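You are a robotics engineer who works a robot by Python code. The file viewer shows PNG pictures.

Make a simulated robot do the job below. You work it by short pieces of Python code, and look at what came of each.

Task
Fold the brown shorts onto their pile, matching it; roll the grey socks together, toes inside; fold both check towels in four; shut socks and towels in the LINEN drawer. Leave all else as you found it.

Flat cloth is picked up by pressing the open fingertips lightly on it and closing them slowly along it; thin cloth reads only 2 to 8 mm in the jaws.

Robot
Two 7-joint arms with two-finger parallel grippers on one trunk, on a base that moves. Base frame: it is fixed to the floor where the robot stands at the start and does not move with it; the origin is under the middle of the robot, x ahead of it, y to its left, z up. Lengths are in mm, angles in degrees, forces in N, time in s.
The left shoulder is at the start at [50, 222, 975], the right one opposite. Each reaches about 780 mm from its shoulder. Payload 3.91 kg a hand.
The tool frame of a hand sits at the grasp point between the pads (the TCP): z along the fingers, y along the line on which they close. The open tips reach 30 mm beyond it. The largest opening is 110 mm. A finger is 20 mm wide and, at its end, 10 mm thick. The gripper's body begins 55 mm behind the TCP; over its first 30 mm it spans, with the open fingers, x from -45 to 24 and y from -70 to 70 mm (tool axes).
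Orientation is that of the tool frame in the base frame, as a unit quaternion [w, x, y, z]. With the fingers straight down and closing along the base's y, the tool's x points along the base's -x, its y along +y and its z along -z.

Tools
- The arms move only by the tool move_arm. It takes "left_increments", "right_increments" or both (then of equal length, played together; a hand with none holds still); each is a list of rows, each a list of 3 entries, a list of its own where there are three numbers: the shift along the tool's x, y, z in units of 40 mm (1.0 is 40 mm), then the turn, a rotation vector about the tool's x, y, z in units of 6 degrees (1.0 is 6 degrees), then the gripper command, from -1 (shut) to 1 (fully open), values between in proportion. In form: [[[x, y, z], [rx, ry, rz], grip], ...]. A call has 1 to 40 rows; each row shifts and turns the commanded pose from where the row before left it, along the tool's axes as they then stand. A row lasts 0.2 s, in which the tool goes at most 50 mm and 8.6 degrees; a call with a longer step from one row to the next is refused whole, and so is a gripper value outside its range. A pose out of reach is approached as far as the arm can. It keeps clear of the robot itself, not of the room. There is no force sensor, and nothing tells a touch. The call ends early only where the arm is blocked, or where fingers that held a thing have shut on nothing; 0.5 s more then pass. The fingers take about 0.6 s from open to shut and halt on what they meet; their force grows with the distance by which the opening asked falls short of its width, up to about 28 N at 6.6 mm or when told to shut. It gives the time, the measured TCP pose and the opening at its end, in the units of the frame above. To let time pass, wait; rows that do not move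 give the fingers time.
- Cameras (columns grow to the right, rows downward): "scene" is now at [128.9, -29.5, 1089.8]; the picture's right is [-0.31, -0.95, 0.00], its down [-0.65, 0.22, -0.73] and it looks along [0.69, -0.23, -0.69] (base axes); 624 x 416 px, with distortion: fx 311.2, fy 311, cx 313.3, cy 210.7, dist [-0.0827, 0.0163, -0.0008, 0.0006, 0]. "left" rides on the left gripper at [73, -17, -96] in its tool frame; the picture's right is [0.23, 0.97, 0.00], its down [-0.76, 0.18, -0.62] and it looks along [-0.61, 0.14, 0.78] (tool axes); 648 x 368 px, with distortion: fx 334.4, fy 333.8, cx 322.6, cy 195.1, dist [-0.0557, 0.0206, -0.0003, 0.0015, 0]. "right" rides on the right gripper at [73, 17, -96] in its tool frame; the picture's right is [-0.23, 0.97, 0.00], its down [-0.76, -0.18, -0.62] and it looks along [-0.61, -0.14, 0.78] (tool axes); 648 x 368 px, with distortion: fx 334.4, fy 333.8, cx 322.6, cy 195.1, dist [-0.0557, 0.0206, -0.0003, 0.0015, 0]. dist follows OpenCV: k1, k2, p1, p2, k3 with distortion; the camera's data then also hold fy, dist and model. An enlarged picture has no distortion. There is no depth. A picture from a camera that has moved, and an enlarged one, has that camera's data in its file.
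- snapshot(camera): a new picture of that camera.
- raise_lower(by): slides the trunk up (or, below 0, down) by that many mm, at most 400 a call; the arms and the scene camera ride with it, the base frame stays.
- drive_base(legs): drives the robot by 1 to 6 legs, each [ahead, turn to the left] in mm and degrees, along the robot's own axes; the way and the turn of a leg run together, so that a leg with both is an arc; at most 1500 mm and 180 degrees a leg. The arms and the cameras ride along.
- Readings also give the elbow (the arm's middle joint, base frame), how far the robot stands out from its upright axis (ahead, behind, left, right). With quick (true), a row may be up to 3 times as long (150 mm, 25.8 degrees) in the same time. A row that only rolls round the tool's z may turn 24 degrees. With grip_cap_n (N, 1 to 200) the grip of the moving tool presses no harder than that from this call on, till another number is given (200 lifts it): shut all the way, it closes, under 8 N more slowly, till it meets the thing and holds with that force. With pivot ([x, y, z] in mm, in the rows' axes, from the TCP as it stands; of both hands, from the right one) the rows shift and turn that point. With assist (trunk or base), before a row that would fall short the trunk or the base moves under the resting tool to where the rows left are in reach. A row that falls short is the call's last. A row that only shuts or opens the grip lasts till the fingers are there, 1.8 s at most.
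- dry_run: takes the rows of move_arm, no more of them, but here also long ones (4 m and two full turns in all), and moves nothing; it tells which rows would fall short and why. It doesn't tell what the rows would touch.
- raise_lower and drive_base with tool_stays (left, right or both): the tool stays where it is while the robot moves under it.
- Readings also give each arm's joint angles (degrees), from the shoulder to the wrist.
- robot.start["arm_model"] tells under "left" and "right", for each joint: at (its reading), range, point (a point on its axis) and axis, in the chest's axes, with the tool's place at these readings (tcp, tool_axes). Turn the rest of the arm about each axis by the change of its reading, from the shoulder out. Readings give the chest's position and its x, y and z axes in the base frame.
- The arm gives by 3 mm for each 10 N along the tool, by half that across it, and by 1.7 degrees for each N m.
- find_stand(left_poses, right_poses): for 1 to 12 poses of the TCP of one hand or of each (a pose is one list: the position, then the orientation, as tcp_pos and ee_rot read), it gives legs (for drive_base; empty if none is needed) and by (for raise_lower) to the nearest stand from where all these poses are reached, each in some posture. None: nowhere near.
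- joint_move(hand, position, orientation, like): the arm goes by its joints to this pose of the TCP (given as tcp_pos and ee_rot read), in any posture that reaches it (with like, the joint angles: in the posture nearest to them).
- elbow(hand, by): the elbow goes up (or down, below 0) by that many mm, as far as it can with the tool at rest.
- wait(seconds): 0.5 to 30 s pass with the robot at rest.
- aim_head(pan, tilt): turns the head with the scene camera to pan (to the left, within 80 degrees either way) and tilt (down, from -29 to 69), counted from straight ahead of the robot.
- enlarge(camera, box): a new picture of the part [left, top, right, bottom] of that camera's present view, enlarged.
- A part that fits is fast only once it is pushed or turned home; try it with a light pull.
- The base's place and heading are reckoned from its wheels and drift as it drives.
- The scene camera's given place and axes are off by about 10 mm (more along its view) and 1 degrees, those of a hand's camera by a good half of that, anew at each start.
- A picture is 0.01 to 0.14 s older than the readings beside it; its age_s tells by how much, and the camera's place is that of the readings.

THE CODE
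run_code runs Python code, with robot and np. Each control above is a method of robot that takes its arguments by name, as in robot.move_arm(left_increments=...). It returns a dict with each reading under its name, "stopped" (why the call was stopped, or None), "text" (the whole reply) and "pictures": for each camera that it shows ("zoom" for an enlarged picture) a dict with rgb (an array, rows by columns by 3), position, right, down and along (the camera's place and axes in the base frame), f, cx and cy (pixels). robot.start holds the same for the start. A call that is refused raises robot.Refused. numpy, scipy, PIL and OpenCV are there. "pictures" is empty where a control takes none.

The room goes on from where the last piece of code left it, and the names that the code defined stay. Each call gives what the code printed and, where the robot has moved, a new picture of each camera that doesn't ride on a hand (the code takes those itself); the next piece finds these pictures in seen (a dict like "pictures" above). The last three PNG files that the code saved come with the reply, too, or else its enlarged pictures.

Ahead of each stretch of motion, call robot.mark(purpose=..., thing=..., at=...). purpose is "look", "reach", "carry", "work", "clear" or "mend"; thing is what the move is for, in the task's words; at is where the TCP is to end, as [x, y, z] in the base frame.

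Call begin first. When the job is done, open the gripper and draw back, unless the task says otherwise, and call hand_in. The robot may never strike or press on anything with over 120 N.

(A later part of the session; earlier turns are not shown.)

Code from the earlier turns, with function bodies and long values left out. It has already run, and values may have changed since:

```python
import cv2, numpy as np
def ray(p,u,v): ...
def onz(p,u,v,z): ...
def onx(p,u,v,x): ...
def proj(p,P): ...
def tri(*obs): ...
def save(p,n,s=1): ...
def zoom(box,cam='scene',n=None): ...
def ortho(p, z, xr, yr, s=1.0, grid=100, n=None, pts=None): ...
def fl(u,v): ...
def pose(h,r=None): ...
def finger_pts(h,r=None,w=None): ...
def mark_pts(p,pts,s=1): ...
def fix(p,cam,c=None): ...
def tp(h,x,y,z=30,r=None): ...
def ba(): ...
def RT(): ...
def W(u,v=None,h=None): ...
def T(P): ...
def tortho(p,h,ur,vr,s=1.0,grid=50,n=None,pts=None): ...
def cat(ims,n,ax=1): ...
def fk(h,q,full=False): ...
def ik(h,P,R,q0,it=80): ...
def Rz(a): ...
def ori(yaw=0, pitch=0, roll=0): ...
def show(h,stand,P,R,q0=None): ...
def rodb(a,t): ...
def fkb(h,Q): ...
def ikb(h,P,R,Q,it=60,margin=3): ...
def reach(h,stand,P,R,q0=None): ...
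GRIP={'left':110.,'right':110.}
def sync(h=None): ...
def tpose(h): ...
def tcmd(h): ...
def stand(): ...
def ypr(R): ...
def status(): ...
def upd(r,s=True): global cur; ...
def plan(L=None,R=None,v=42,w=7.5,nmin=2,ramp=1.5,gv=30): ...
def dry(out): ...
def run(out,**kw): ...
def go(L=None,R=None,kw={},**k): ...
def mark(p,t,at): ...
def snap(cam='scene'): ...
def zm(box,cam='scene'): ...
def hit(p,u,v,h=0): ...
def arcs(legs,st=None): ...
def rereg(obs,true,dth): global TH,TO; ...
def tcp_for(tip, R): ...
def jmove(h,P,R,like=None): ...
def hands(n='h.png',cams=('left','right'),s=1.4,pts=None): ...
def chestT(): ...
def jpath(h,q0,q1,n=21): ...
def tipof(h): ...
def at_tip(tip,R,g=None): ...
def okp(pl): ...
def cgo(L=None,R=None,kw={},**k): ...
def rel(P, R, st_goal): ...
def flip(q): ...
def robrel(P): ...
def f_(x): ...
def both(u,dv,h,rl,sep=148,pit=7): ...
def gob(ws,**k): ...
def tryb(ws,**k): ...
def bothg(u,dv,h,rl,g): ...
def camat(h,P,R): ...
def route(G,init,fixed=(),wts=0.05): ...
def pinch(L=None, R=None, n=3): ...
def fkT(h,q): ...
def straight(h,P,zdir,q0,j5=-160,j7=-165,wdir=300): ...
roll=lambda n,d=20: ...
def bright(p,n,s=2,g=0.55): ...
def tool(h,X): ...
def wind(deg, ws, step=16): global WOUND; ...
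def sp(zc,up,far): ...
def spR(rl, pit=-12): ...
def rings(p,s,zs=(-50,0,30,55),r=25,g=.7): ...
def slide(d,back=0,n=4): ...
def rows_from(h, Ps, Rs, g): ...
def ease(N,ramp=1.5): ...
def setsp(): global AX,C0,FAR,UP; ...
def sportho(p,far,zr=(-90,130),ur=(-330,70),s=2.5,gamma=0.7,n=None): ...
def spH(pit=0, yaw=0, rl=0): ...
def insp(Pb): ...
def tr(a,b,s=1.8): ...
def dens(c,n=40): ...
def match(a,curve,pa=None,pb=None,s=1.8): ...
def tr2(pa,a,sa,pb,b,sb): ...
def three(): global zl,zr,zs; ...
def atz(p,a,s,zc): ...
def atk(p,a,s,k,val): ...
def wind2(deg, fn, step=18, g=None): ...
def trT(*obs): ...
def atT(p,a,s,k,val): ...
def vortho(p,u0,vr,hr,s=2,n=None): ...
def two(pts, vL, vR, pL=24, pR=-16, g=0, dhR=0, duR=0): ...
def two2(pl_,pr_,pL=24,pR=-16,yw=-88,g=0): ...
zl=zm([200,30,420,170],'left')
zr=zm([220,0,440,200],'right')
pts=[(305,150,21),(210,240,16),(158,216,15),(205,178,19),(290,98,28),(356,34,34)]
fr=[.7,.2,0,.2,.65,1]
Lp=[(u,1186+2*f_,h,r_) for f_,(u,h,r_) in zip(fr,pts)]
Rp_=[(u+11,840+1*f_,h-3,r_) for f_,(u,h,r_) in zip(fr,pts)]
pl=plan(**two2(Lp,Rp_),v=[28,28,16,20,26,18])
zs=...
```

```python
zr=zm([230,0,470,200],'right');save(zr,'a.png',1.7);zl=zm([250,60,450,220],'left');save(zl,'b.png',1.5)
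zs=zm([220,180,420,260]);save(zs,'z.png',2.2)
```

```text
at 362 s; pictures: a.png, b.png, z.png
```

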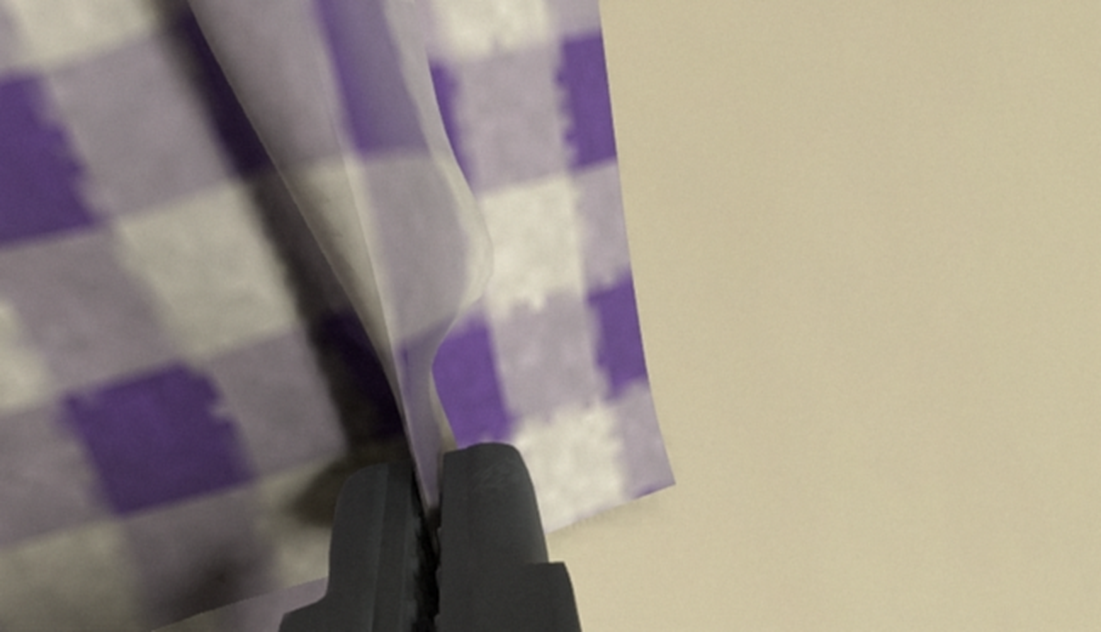

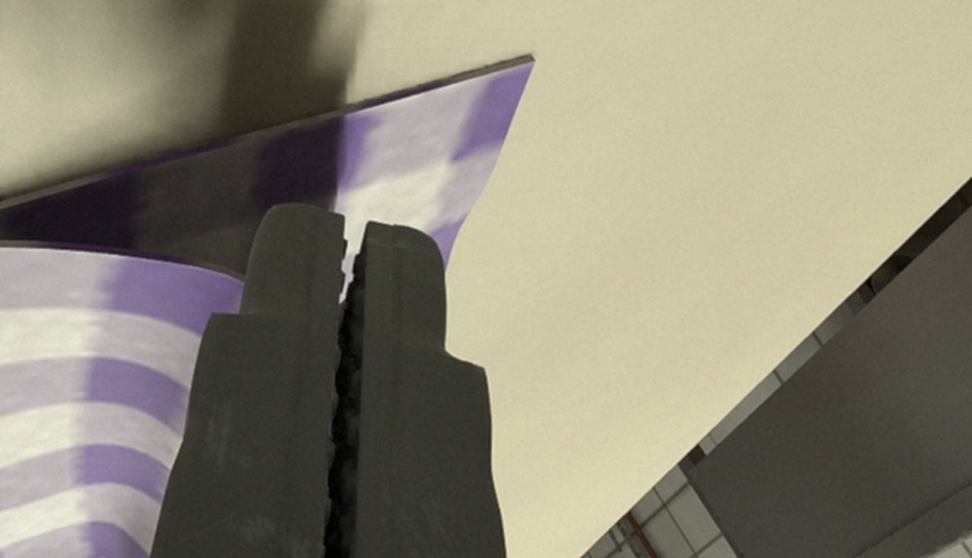

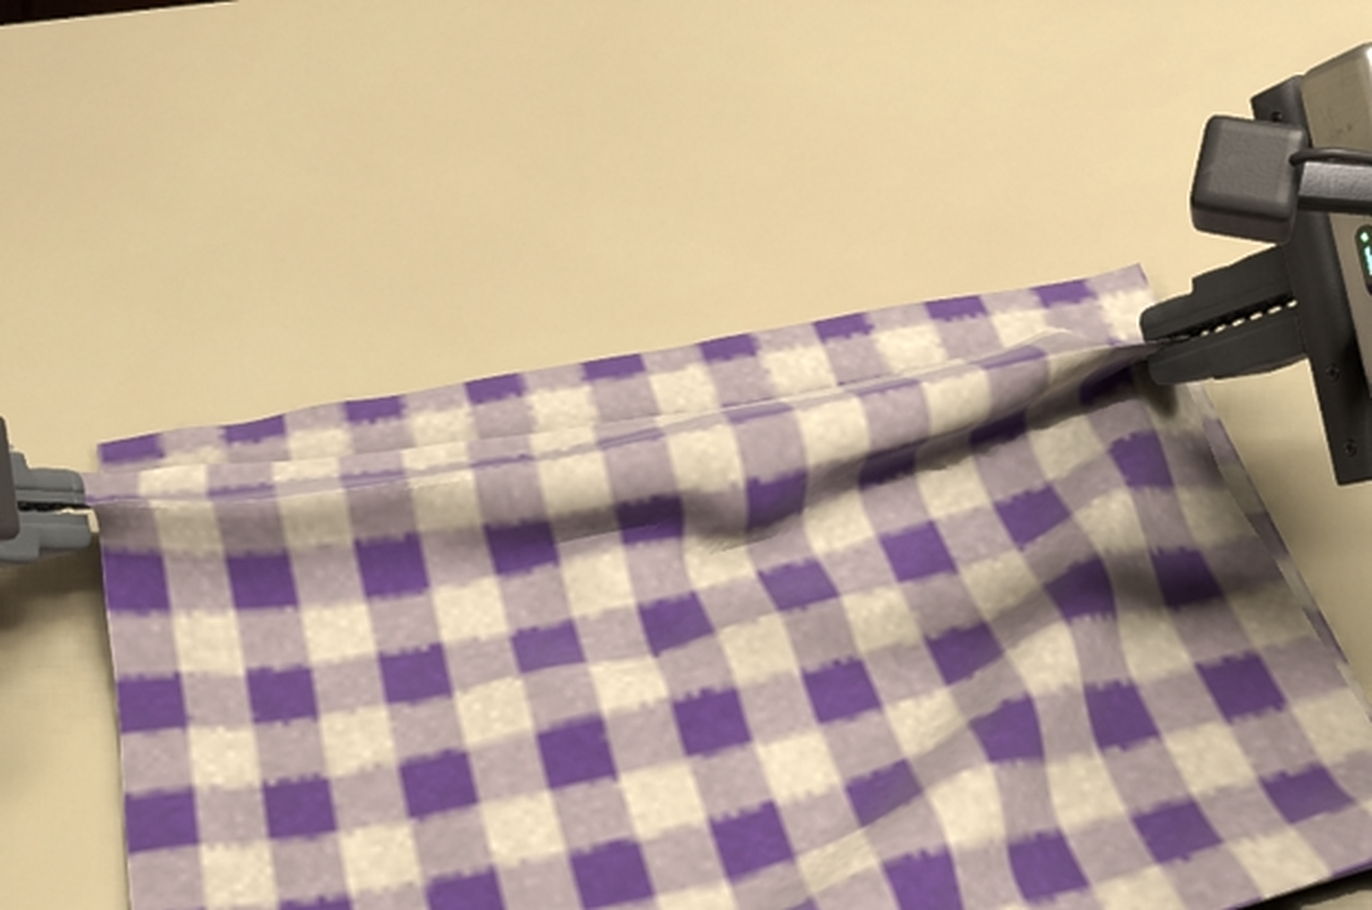

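```python
RL_=ori(-88,24,34);RR_=ori(-88,-16,34)
mark('work','purple towel',(350,1015,40))
cgo(L=[at_tip((362,1189,15),RL_,0)],R=[at_tip((369,840,13),RR_,0)],v=10)
z0=zm([220,180,420,260]);save(z0,'c.png',2)
mark('clear','purple towel',(350,1240,90))
cgo(L=[at_tip((364,1189,16),RL_,20),at_tip((366,1212,26),RL_,22),at_tip((355,1240,70),ori(-88,20,26),30)],R=[at_tip((373,840,15),RR_,22),at_tip((380,815,28),RR_,26),at_tip((370,790,70),ori(-88,-16,26),30)],v=[10,12,22],gv=12);status()
zs=zm([190,150,480,345]);tortho(zs,3,(130,460),(790,1220),2.6,50,n='o.png');ps=hands('h.png')
```

```text
t 365.1 stand [-193.6, 1113.6, -0.2, 1230.4] stopped: None
  left [ 341.38 1249.17   95.4 ] ypr [-87.97  20.15  26.15] w 29.0 cmd-meas [ 0.91  0.65 -0.06] q [  78.   42. -102.   93.   65.  -40.  -30.] el [  87.18 1519.99  356.  ]
  right [355.85 782.1   95.7 ] ypr [-87.65 -15.79  26.14] w 28.4 cmd-meas [ 1.8  -0.81  0.22] q [  84.   57. -111.   78.  -75.   35.  -83.] el [ 28.16 653.7  385.  ]
at 365 s; pictures: scene, c.png, o.png, h.png
```

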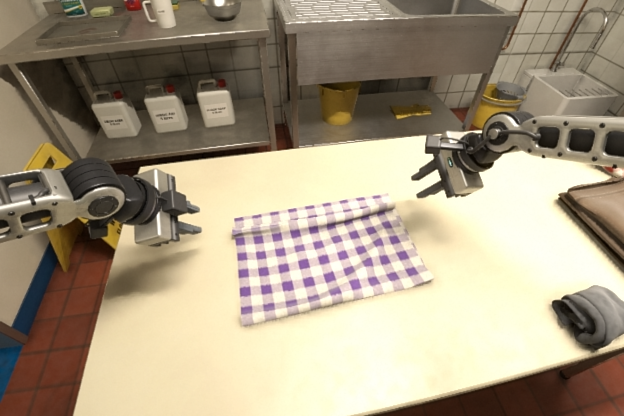

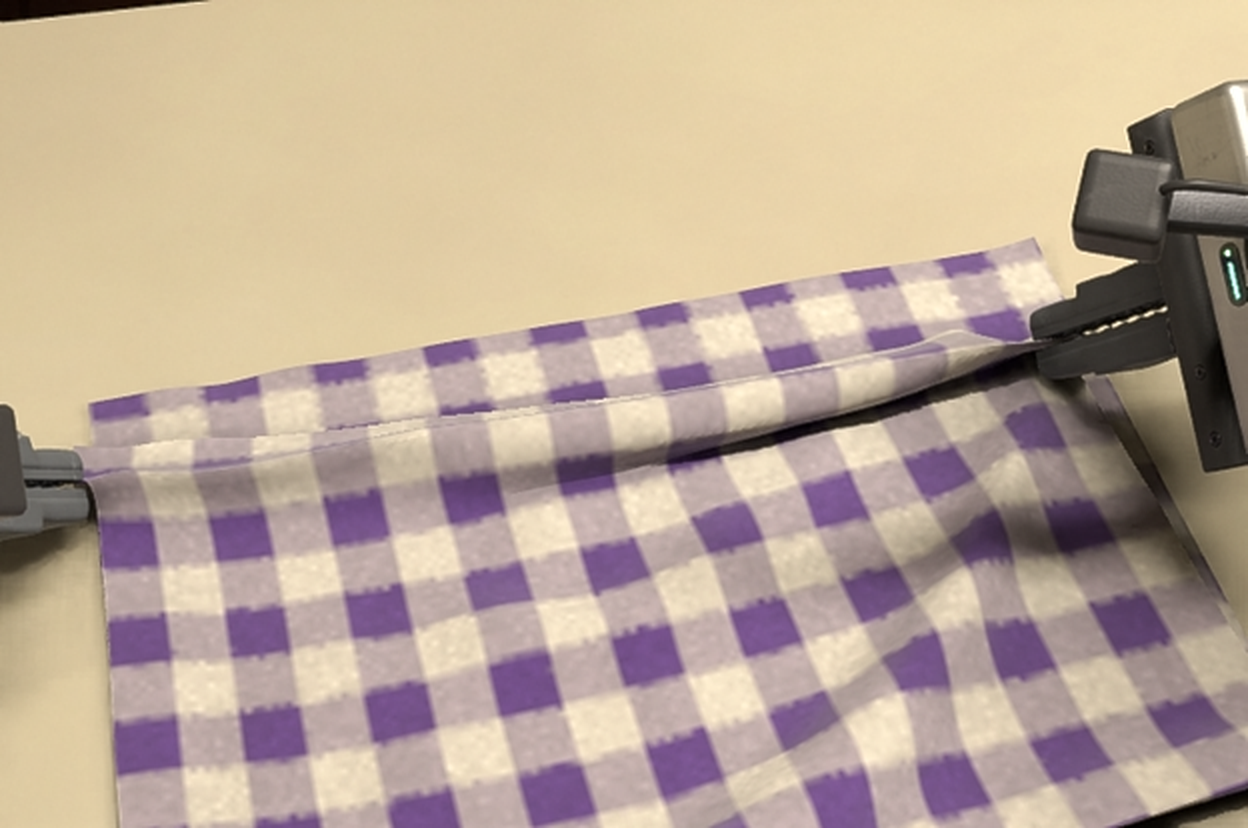

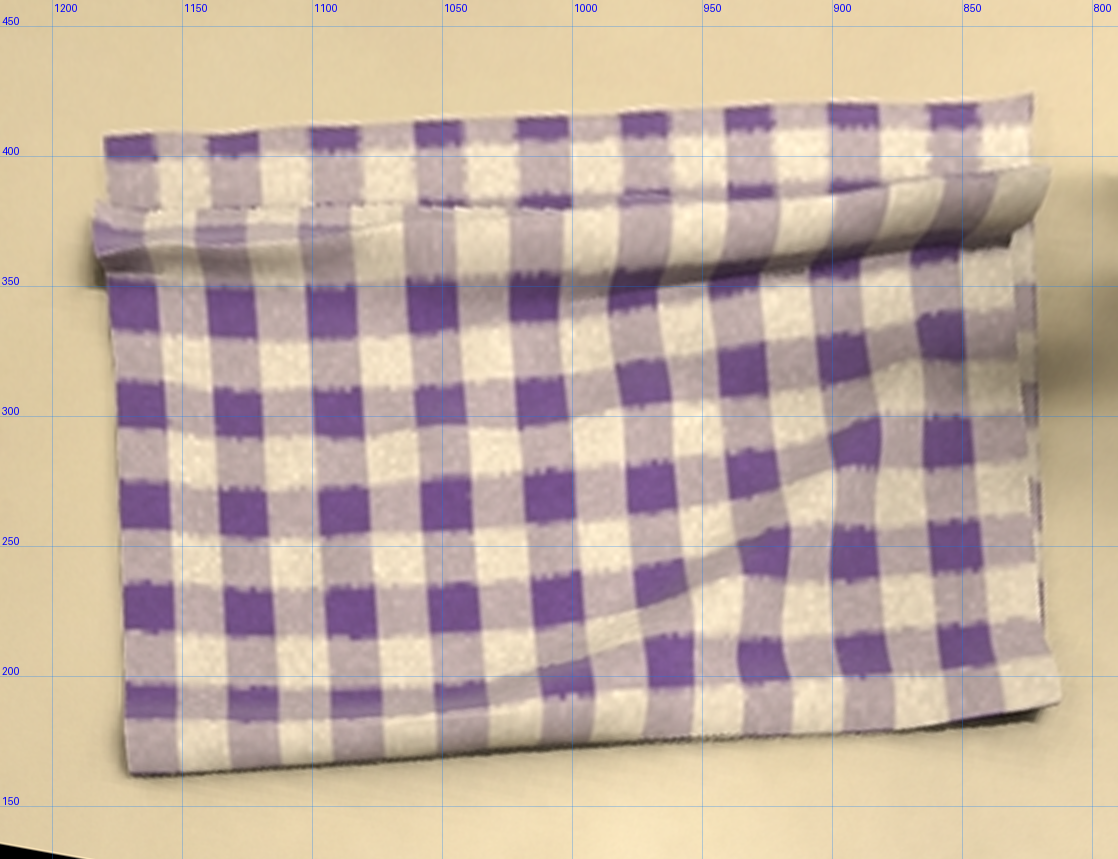

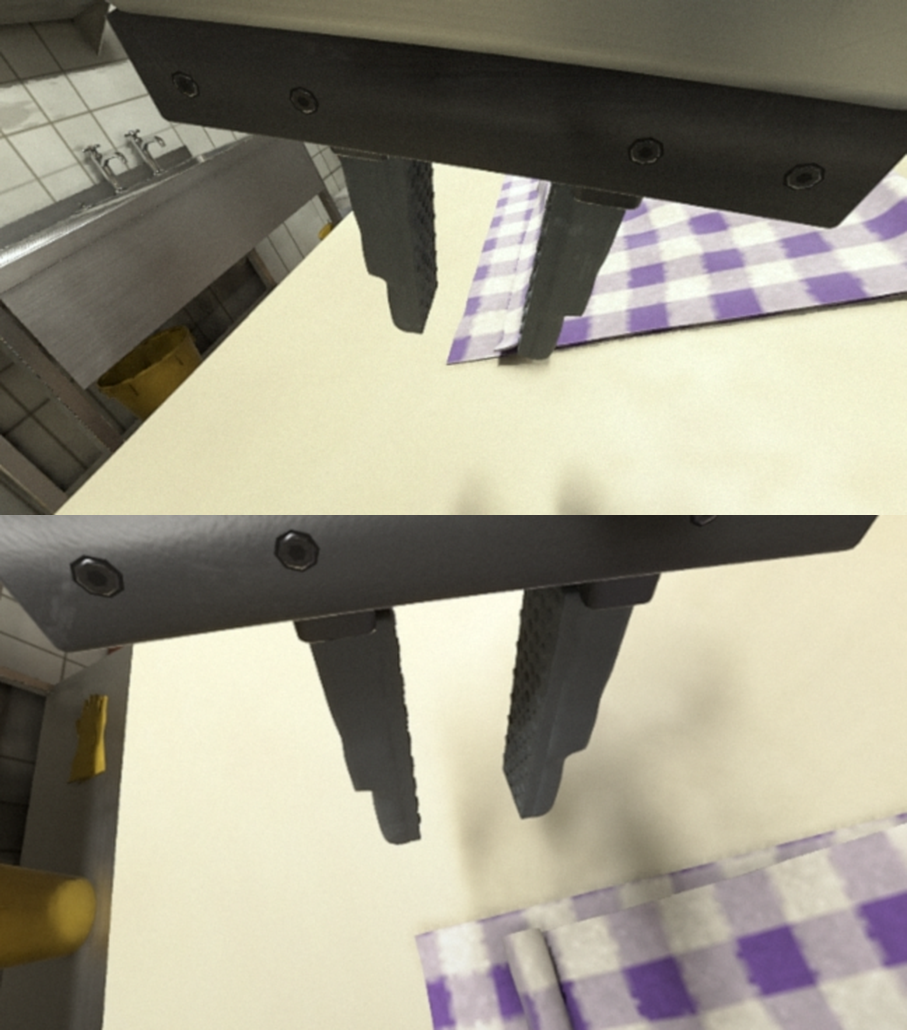

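```python
z1=zm([215,205,265,248]);z2=zm([365,185,415,228]);cat([z1['rgb'],z2['rgb']],'z.png',1)
zr=zm([210,20,370,110],'right');save(zr,'a.png',1.6);zl=zm([230,80,350,170],'left');save(zl,'b.png',1.6)
```

```text
at 365 s; pictures: z.png, a.png, b.png
```

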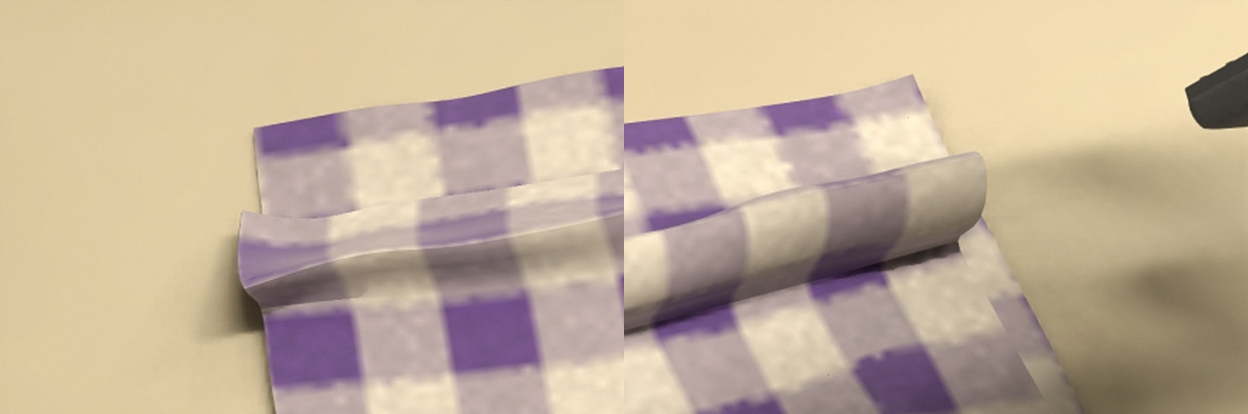

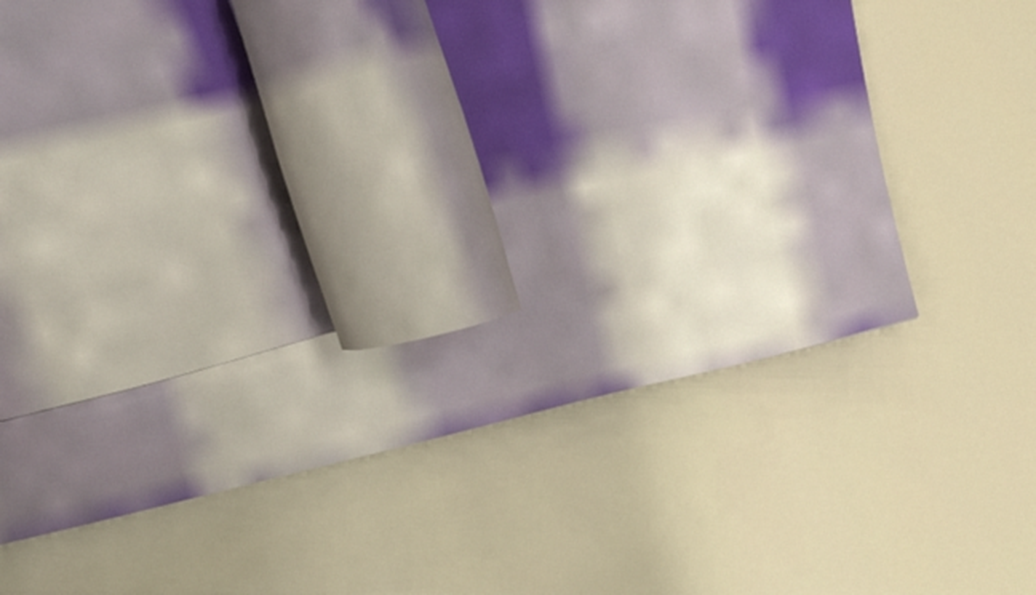

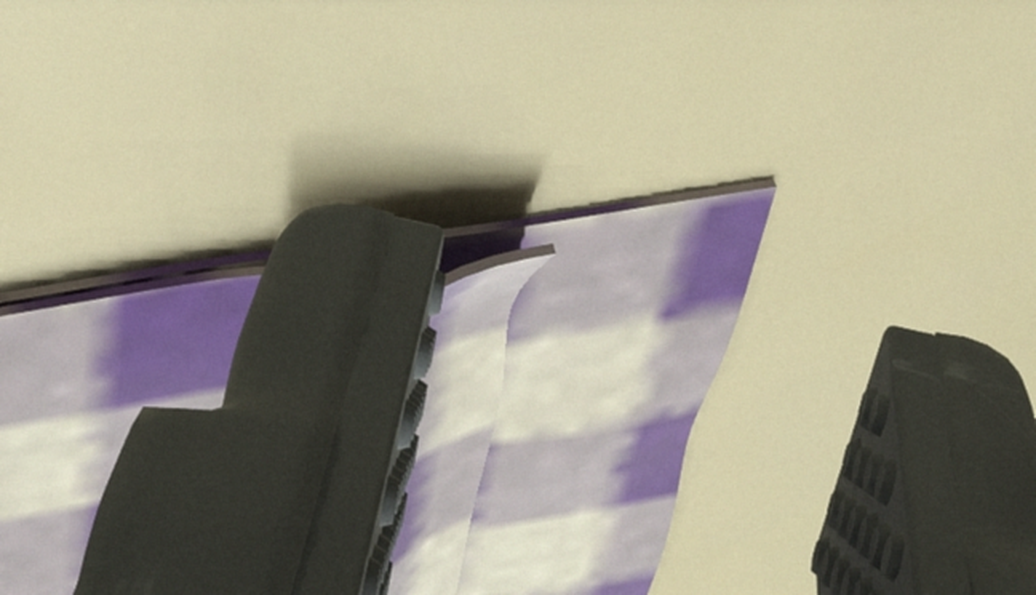

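```python
print('L corner',trT((z1,242,212),(zl,553/1.6,250/1.6)),'bottom',trT((z1,255,128),(zl,773/1.6,185/1.6)))
for h_ in(3,12,20): print(h_,atT(z1,(247,287),1,2,h_),atT(z1,(260,308),1,2,h_))
print('R bottom',trT((z2,914-624,75),(zr,917/1.6,317/1.6)))
print('R crest',trT((z2,975-624,152),(zr,480/1.6,322/1.6)),'R near',trT((z2,984-624,210),(zr,342/1.6,348/1.6)))
print('R base',atT(z2,(960-624,250),1,2,3),[atT(zr,(518,300),1.6,2,h_) for h_ in(3,10,20)])
```

```text
L corner (array([ 380.1, 1182.5,    6.3]), [0.2, 0.2]) bottom (array([ 410.5, 1180.7,   -0.9]), [0.1, 0.1])
3 [ 361. 1182.    3.] [ 355. 1179.    3.]
12 [ 354. 1181.   12.] [ 348. 1178.   12.]
20 [ 347. 1179.   20.] [ 341. 1177.   20.]
R bottom (array([423.4, 823.5,   4.3]), [1.1, 1.1])
R crest (array([374.3, 830.2,  27.8]), [0.4, 0.4]) R near (array([365. , 830.1,  18.5]), [0.9, 0.9])
R base [366. 831.   3.] [array([386., 832.,   3.]), array([384., 832.,  10.]), array([381., 832.,  20.])]
at 365 s; pictures: none, as the robot has not moved
```

```python
RR_=ori(-87,-45,12);RL_=ori(-88,0,15)
mark('work','purple towel',(440,830,45))
cgo(L=[at_tip((356,1190,55),ori(-88,6,18),45),at_tip((355,1166,26),RL_,45),at_tip((355,1164,13),RL_,45)],
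    R=[at_tip((402,795,30),RR_,45),at_tip((402,812,19),RR_,45),at_tip((400,852,19),RR_,45)],v=[22,12,12],w=6)
z0=zm([190,150,480,345]);save(z0,'c.png',2)
cgo(L=[at_tip((390,1165,13),RL_,45),at_tip((415,1167,14),RL_,45),at_tip((420,1190,60),RL_,45)],
    R=[at_tip((432,852,20),RR_,45),at_tip((462,850,26),RR_,45),at_tip((455,810,70),RR_,45)],v=[11,12,22]);status()
zs=zm([190,150,480,345]);tortho(zs,3,(130,460),(790,1220),2.6,50,n='o.png');ps=hands('h.png')
```

```text
DRY: right hand would fall short: row 5, 6, 7 (row 5: the arm is stretched; short by 4.0 mm and 2.0 degrees; the last pose is in reach with the trunk moved by -50.0 mm; with assist the robot looks for a place from which the rows are in reach)
Traceback (most recent call last):
  File "code141", line 3, in <module>
    cgo(L=[at_tip((356,1190,55),ori(-88,6,18),45),at_tip((355,1166,26),RL_,45),at_tip((355,1164,13),RL_,45)],
    ~~~^^^^^^^^^^^^^^^^^^^^^^^^^^^^^^^^^^^^^^^^^^^^^^^^^^^^^^^^^^^^^^^^^^^^^^^^^^^^^^^^^^^^^^^^^^^^^^^^^^^^^^
  File "code23", line 8, in cgo
    if not okp(pl): raise RuntimeError('not in reach')
                    ^^^^^^^^^^^^^^^^^^^^^^^^^^^^^^^^^^
RuntimeError: not in reach
at 365 s; pictures: scene
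```

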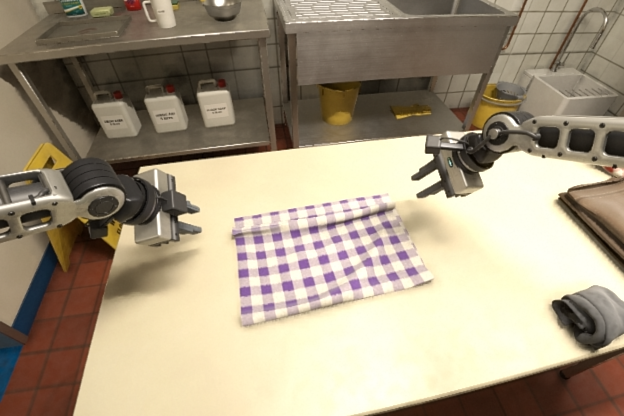

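```python
mark('reach','purple towel',tcmd('right')[0])
r=robot.raise_lower(by=-110,tool_stays='both');upd(r,True);GRIP['left']=30;GRIP['right']=30;status()
RR_=ori(-90,-45,15);RR2=ori(-92,-43,24);RL_=ori(-88,0,15)
mark('work','purple towel',(440,830,45))
cgo(L=[at_tip((356,1190,55),ori(-88,6,18),45),at_tip((355,1166,26),RL_,45),at_tip((355,1164,13),RL_,45)],
    R=[at_tip((402,795,32),RR_,45),at_tip((402,812,20.5),RR_,45),at_tip((400,852,20.5),RR_,45)],v=[22,12,12],w=6)
z0=zm([170,110,490,325]);save(z0,'c.png',2)
cgo(L=[at_tip((390,1165,13),RL_,45),at_tip((415,1167,14),RL_,45),at_tip((420,1190,60),RL_,45)],
    R=[at_tip((432,852,23),ori(-91,-44,19),45),at_tip((460,850,31),RR2,45),at_tip((445,815,70),RR2,45)],v=[11,12,22]);status()
zs=zm([170,110,490,325]);tortho(zs,3,(130,460),(790,1220),2.6,50,n='o.png');ps=hands('h.png')
```

```text
t 367.5 stand [-193.7, 1113.6, -0.3, 1120.9] stopped: None
  left [ 342.01 1249.08   95.4 ] ypr [-88.06  20.23  26.11] w 29.0 cmd-meas [0. 0. 0.] q [ 90.  45. -99. 100.  77. -51. -33.] el [  82.45 1534.38  298.  ]
  right [356.11 782.35  96.1 ] ypr [-87.65 -15.79  26.14] w 28.4 cmd-meas [0. 0. 0.] q [  99.   62. -110.   86.  -76.   49.  -78.] el [  8.29 639.94 318.  ]
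t 373.1 stand [-193.6, 1113.6, -0.2, 1122.5] stopped: None
  left [ 412.3  1189.63   88.2 ] ypr [-87.88  -0.16  14.89] w 44.9 cmd-meas [-0.06  0.1   0.78] q [ 91.  12. -99.  59.  84. -73. -39.] el [ 151.95 1380.28  305.9 ]
  right [435.58 794.17  89.7 ] ypr [-92.14 -43.23  23.57] w 44.2 cmd-meas [-0.21  0.69  0.34] q [  81.   38.  -90.   31.  -40.   71. -118.] el [ 96.57 725.   262.  ]
at 373 s; pictures: scene, c.png, o.png, h.png
```

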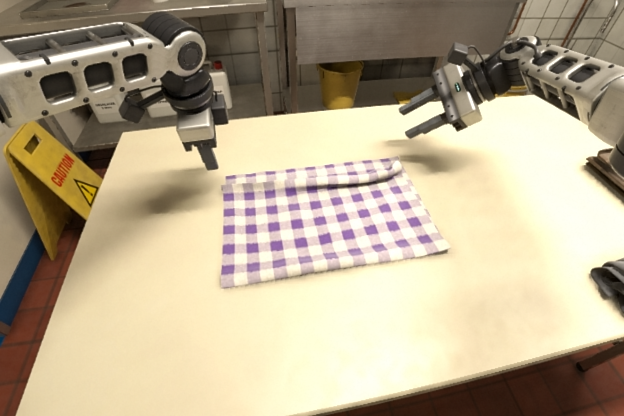

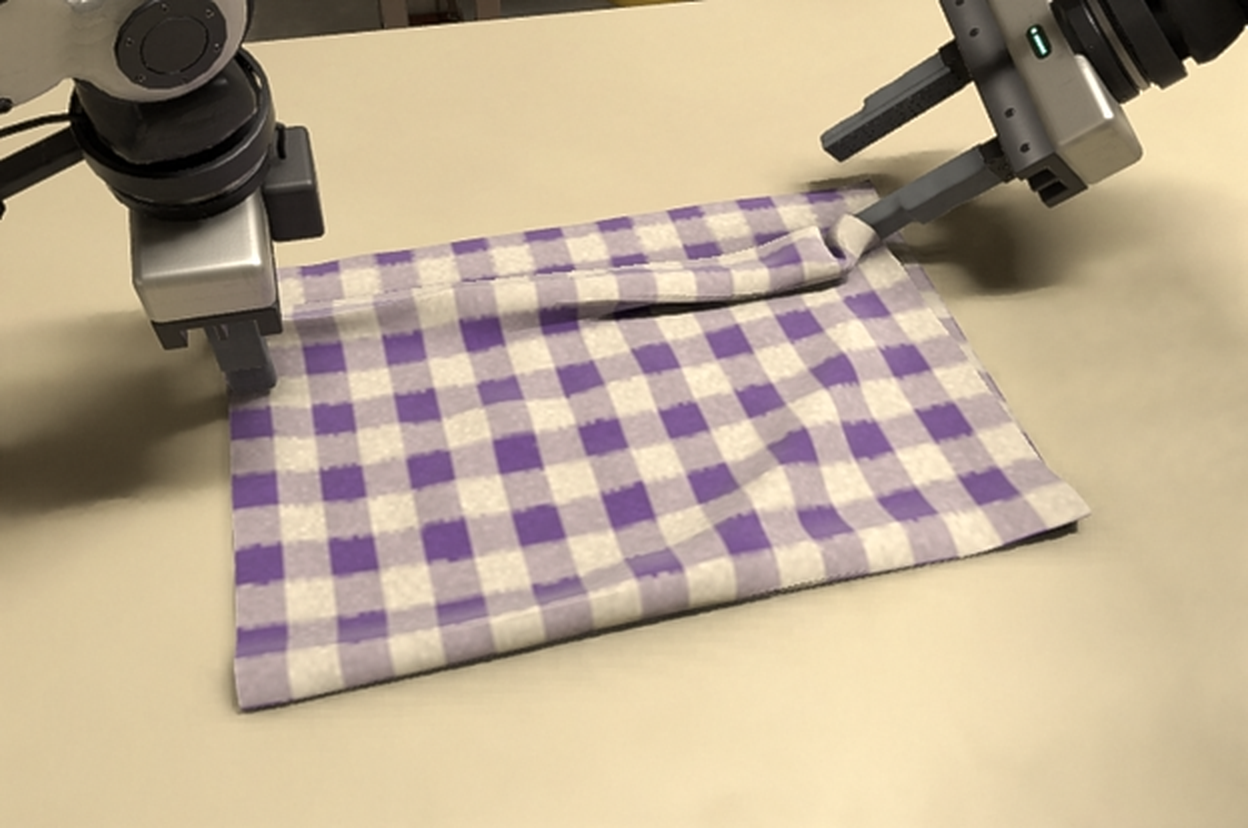

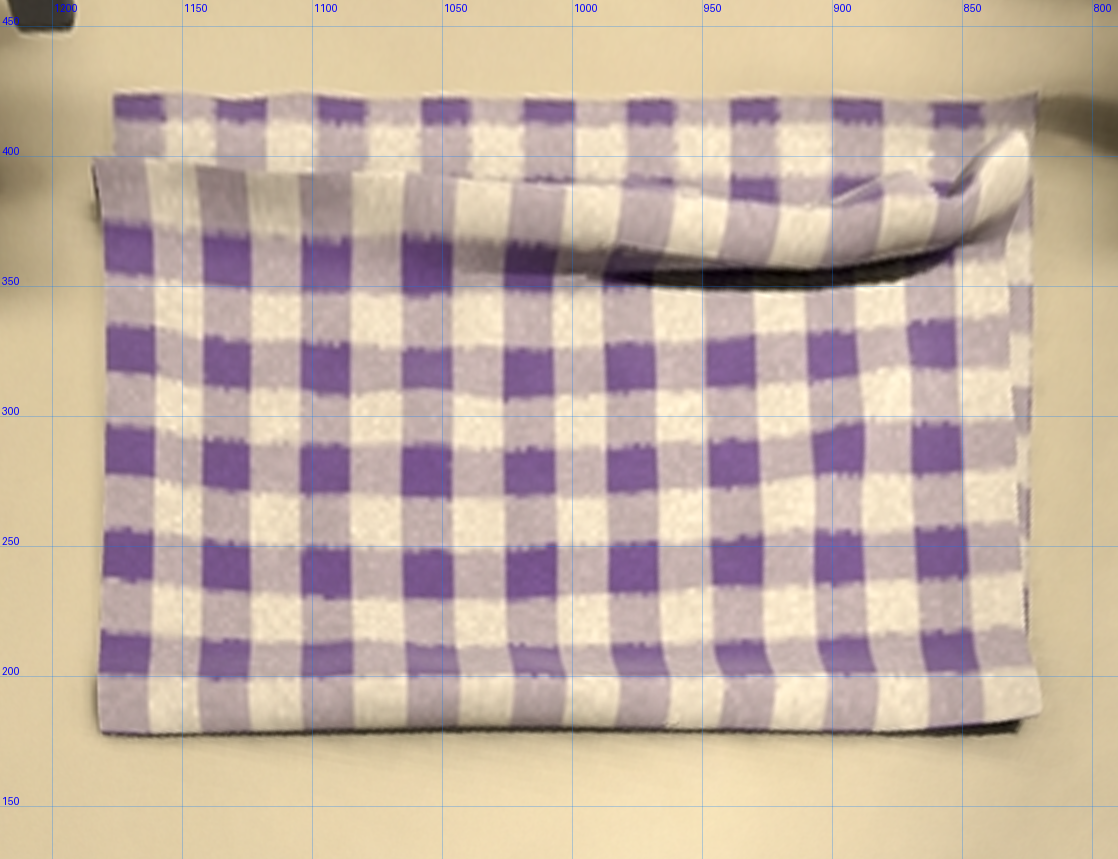

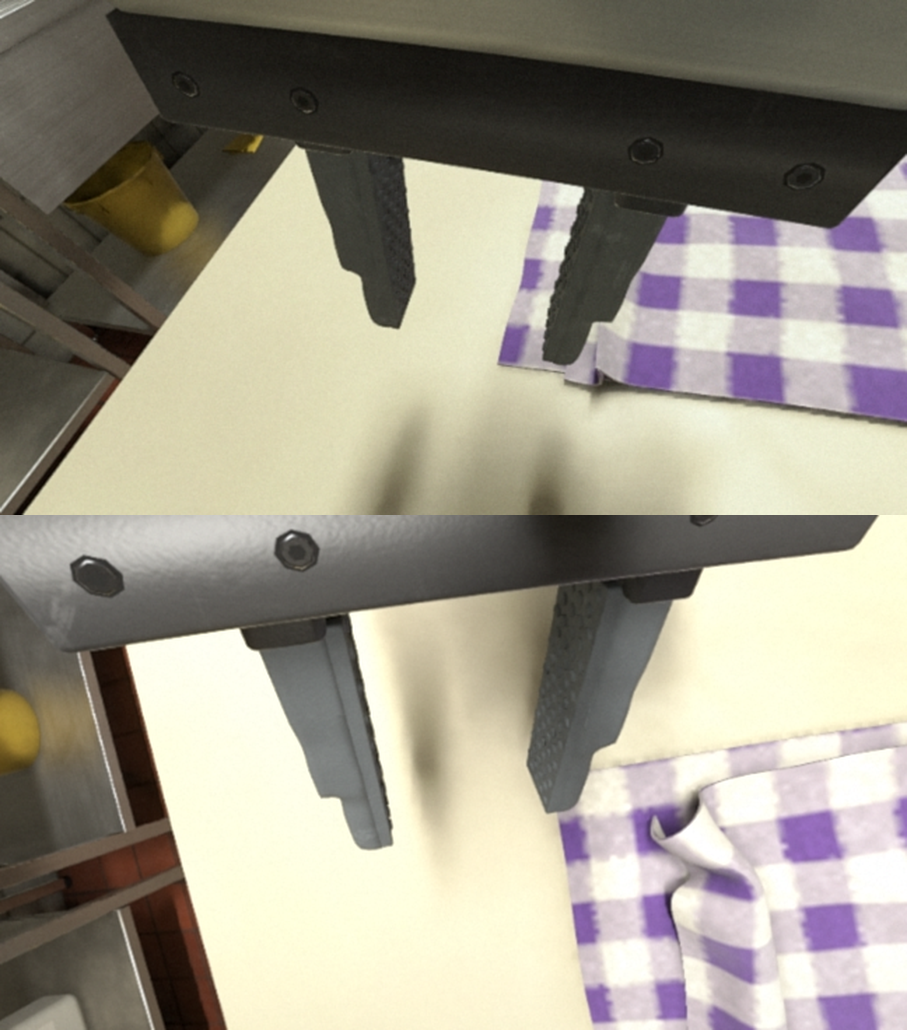

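```python
RL_=ori(-90,3,5);RR_=ori(-90,-3,5)
mark('mend','purple towel',(190,1000,30))
cgo(L=[at_tip((290,1178,70),ori(-90,3,10),38),at_tip((192,1167,32),RL_,37),at_tip((190,1167,0.5),RL_,37)],
    R=[at_tip((300,815,80),ori(-90,-20,14),38),at_tip((194,838,32),RR_,37),at_tip((192,838,0.5),RR_,37)],v=[38,32,12]);status()
pinch(L=np.array([12,0,0.]),R=np.array([12,0,0.]),n=4);status()
ps=hands('h.png')
```

```text
t 375.9 stand [-193.7, 1113.6, -0.3, 1118.1] stopped: None
  left [ 186.63 1168.67   32.8 ] ypr [-89.62   3.08   4.9 ] w 38.6 cmd-meas [ 0.76 -0.1  -2.46] q [  89.   27. -104.  112.   79.  -73.   -3.] el [ 131.2  1455.79  290.  ]
  right [189.09 836.11  32.9 ] ypr [-90.04  -3.11   4.69] w 38.3 cmd-meas [ 0.3   0.32 -2.56] q [ 104.   66. -122.  118.  -96.   65.  -38.] el [-11.94 628.16 320.  ]
t 377.3 stand [-193.6, 1113.6, -0.3, 1117.9] stopped: None
  left [ 198.31 1167.53   32.7 ] ypr [-89.85   3.39   4.94] w 5.3 cmd-meas [ 1.07  1.04 -2.36] q [  89.   27. -104.  109.   80.  -73.   -5.] el [ 131.37 1454.81  289.  ]
  right [202.01 836.62  32.9 ] ypr [-90.06  -3.54   4.89] w 2.6 cmd-meas [-0.62 -0.19 -2.56] q [ 103.   64. -121.  115.  -95.   64.  -40.] el [ -4.6  632.53 320.  ]
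at 377 s; pictures: scene, h.png
```

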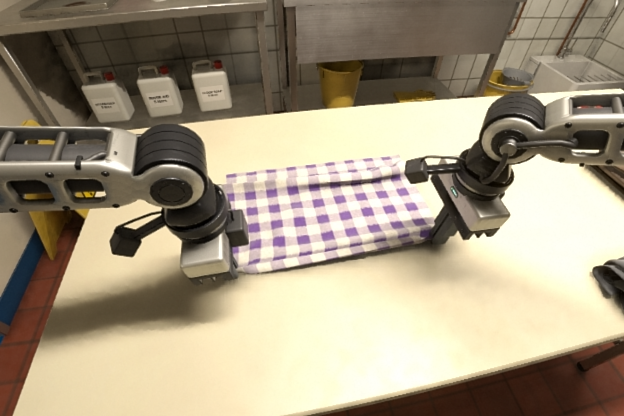

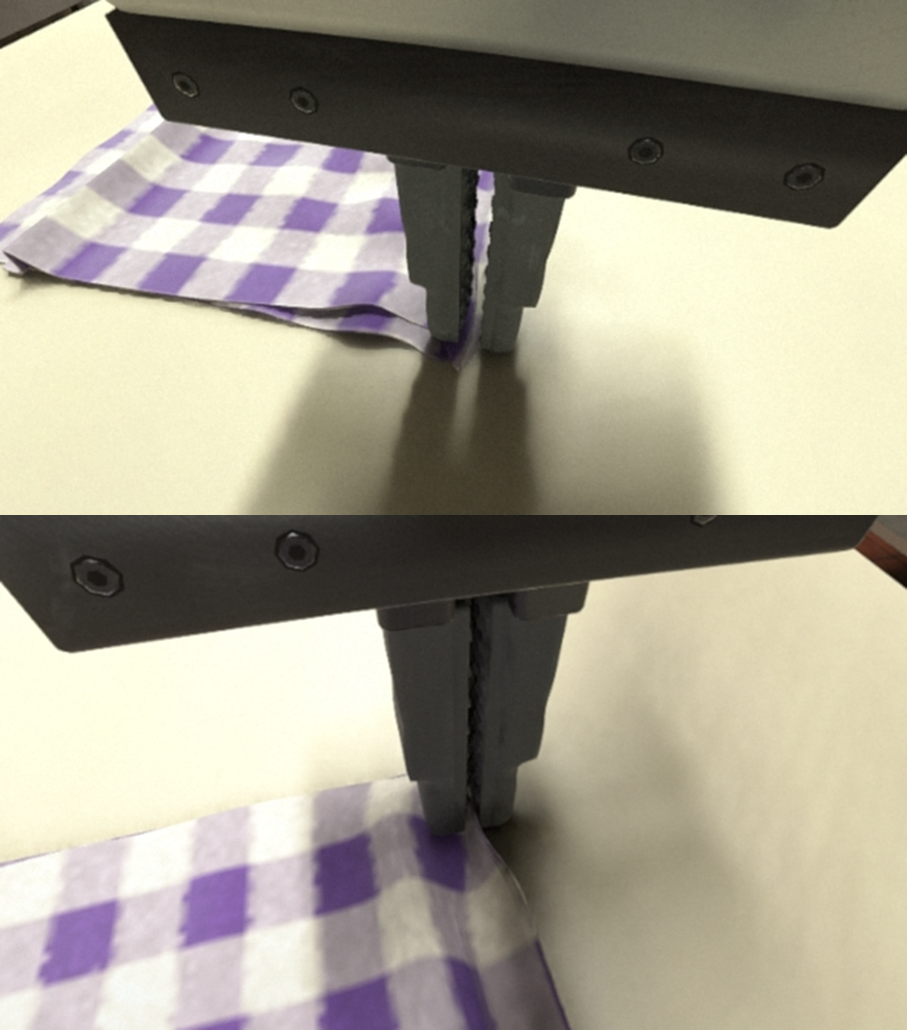

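```python
pts=[(215,30,6),(300,140,12),(385,275,20)]
pl=plan(L=[at_tip((u,1168,h),ori(-90,3+i*4,r_),0) for i,(u,h,r_) in enumerate(pts)],R=[at_tip((u,837,h),ori(-90,-3-i*4,r_),0) for i,(u,h,r_) in enumerate(pts)],v=[18,30,26])
if okp(pl):
    mark('mend','purple towel',(385,1000,300));run(pl);status()
    p=snap('scene');save(p,'s.png',2);ps=hands('h.png')
```

```text
t 380.5 stand [-193.7, 1113.6, -0.3, 1120.3] stopped: None
  left [ 375.71 1172.76  302.8 ] ypr [-90.21  10.75  19.87] w 2.3 cmd-meas [-0.78  0.97 -0.13] q [110.  19. -88.  69.  96. -84. -40.] el [ 127.3  1415.46  400.  ]
  right [376.09 830.37 302.3 ] ypr [-90.25 -11.19  19.93] w 2.6 cmd-meas [-1.16  0.91  0.37] q [ 118.   45. -101.   70.  -73.   82.  -67.] el [ 52.26 694.63 400.  ]
at 381 s; pictures: scene, s.png, h.png
```

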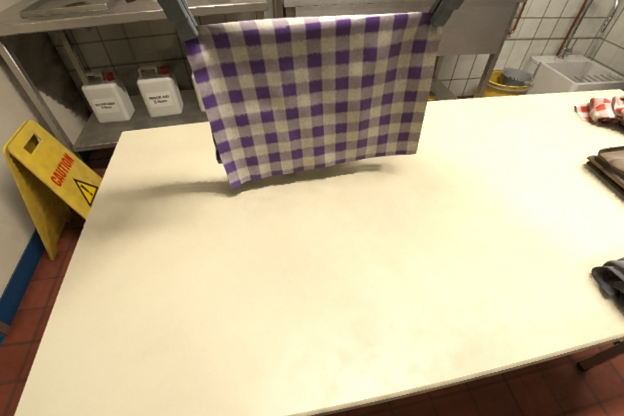

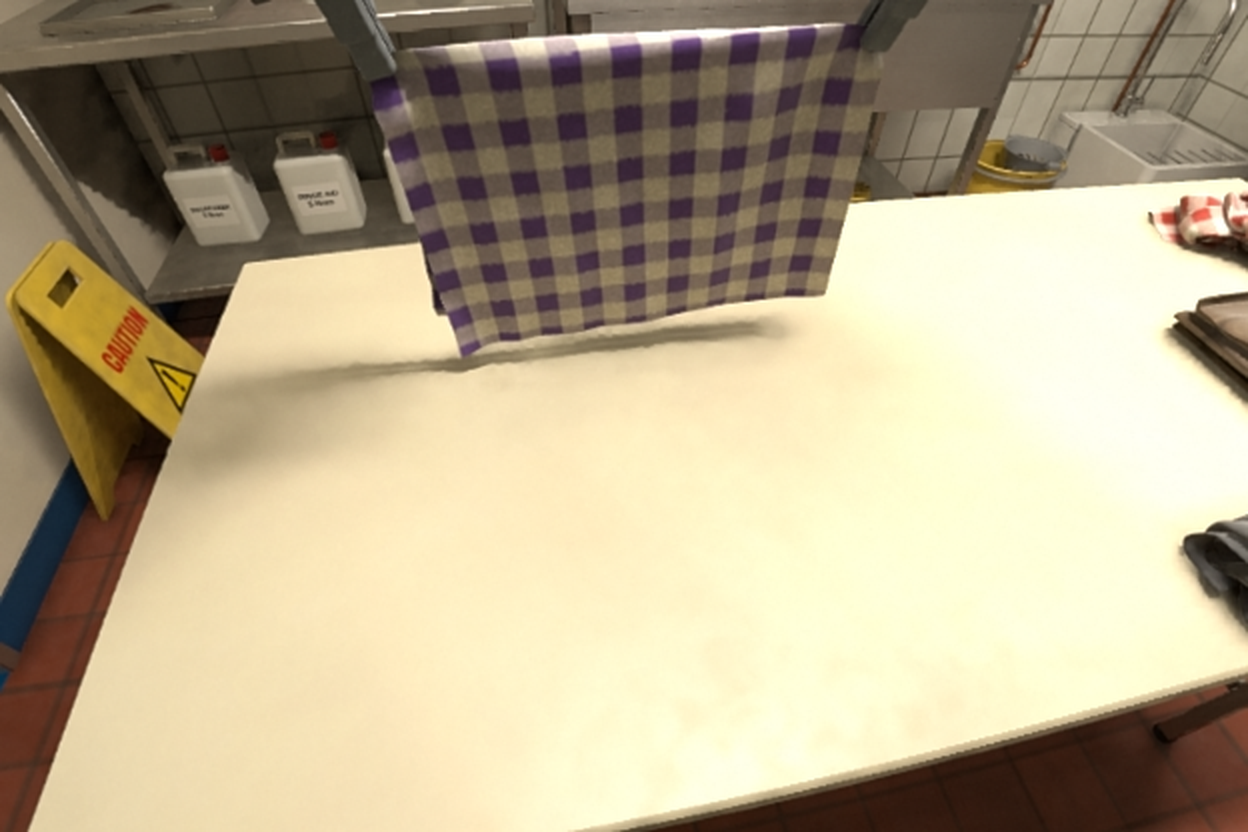

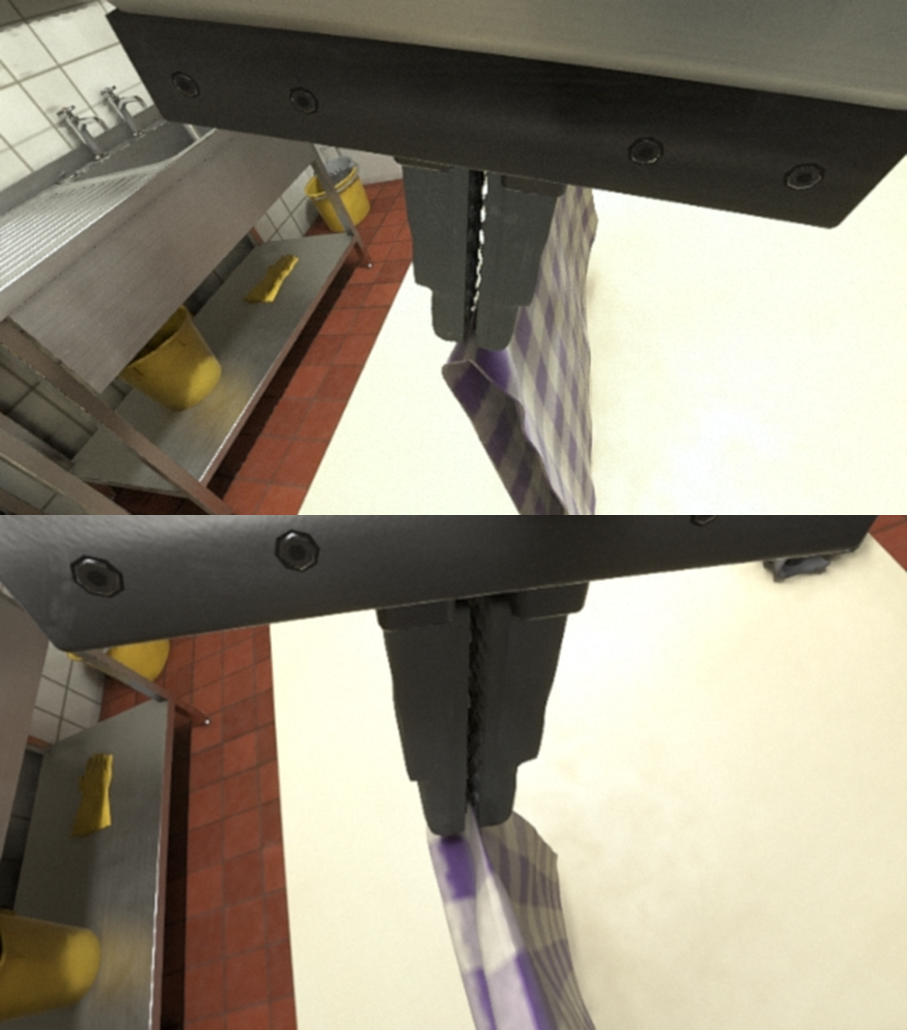

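```python
pts=[(372,248,19),(330,205,16),(235,112,11),(155,32,7),(130,8,6)]
pl=plan(L=[at_tip((u,1168,h),ori(-90,p_,r_),0) for p_,(u,h,r_) in zip((11,10,8,5,4),pts)],R=[at_tip((u,837,h),ori(-90,-p_,r_),0) for p_,(u,h,r_) in zip((11,10,8,5,4),pts)],v=[14,22,28,24,14])
if okp(pl):
    mark('mend','purple towel',(130,1000,38));run(pl);status()
    zs=zm([150,140,500,375]);tortho(zs,3,(90,420),(790,1220),2.6,50,n='o.png');ps=hands('h.png')
```

```text
t 387.6 stand [-193.6, 1113.6, -0.3, 1119.8] stopped: None
  left [ 126.74 1169.44   39.2 ] ypr [-90.03   4.18   6.08] w 2.3 cmd-meas [ 0.14  0.65 -1.44] q [  90.   29. -105.  126.   74.  -74.   10.] el [ 127.8  1463.31  293.  ]
  right [127.54 834.85  38.4 ] ypr [-90.07  -4.3    6.13] w 2.6 cmd-meas [-0.66  0.06 -0.64] q [ 102.   78. -120.  132. -104.   68.  -35.] el [-69.03 606.67 306.  ]
at 388 s; pictures: scene, o.png, h.png
```

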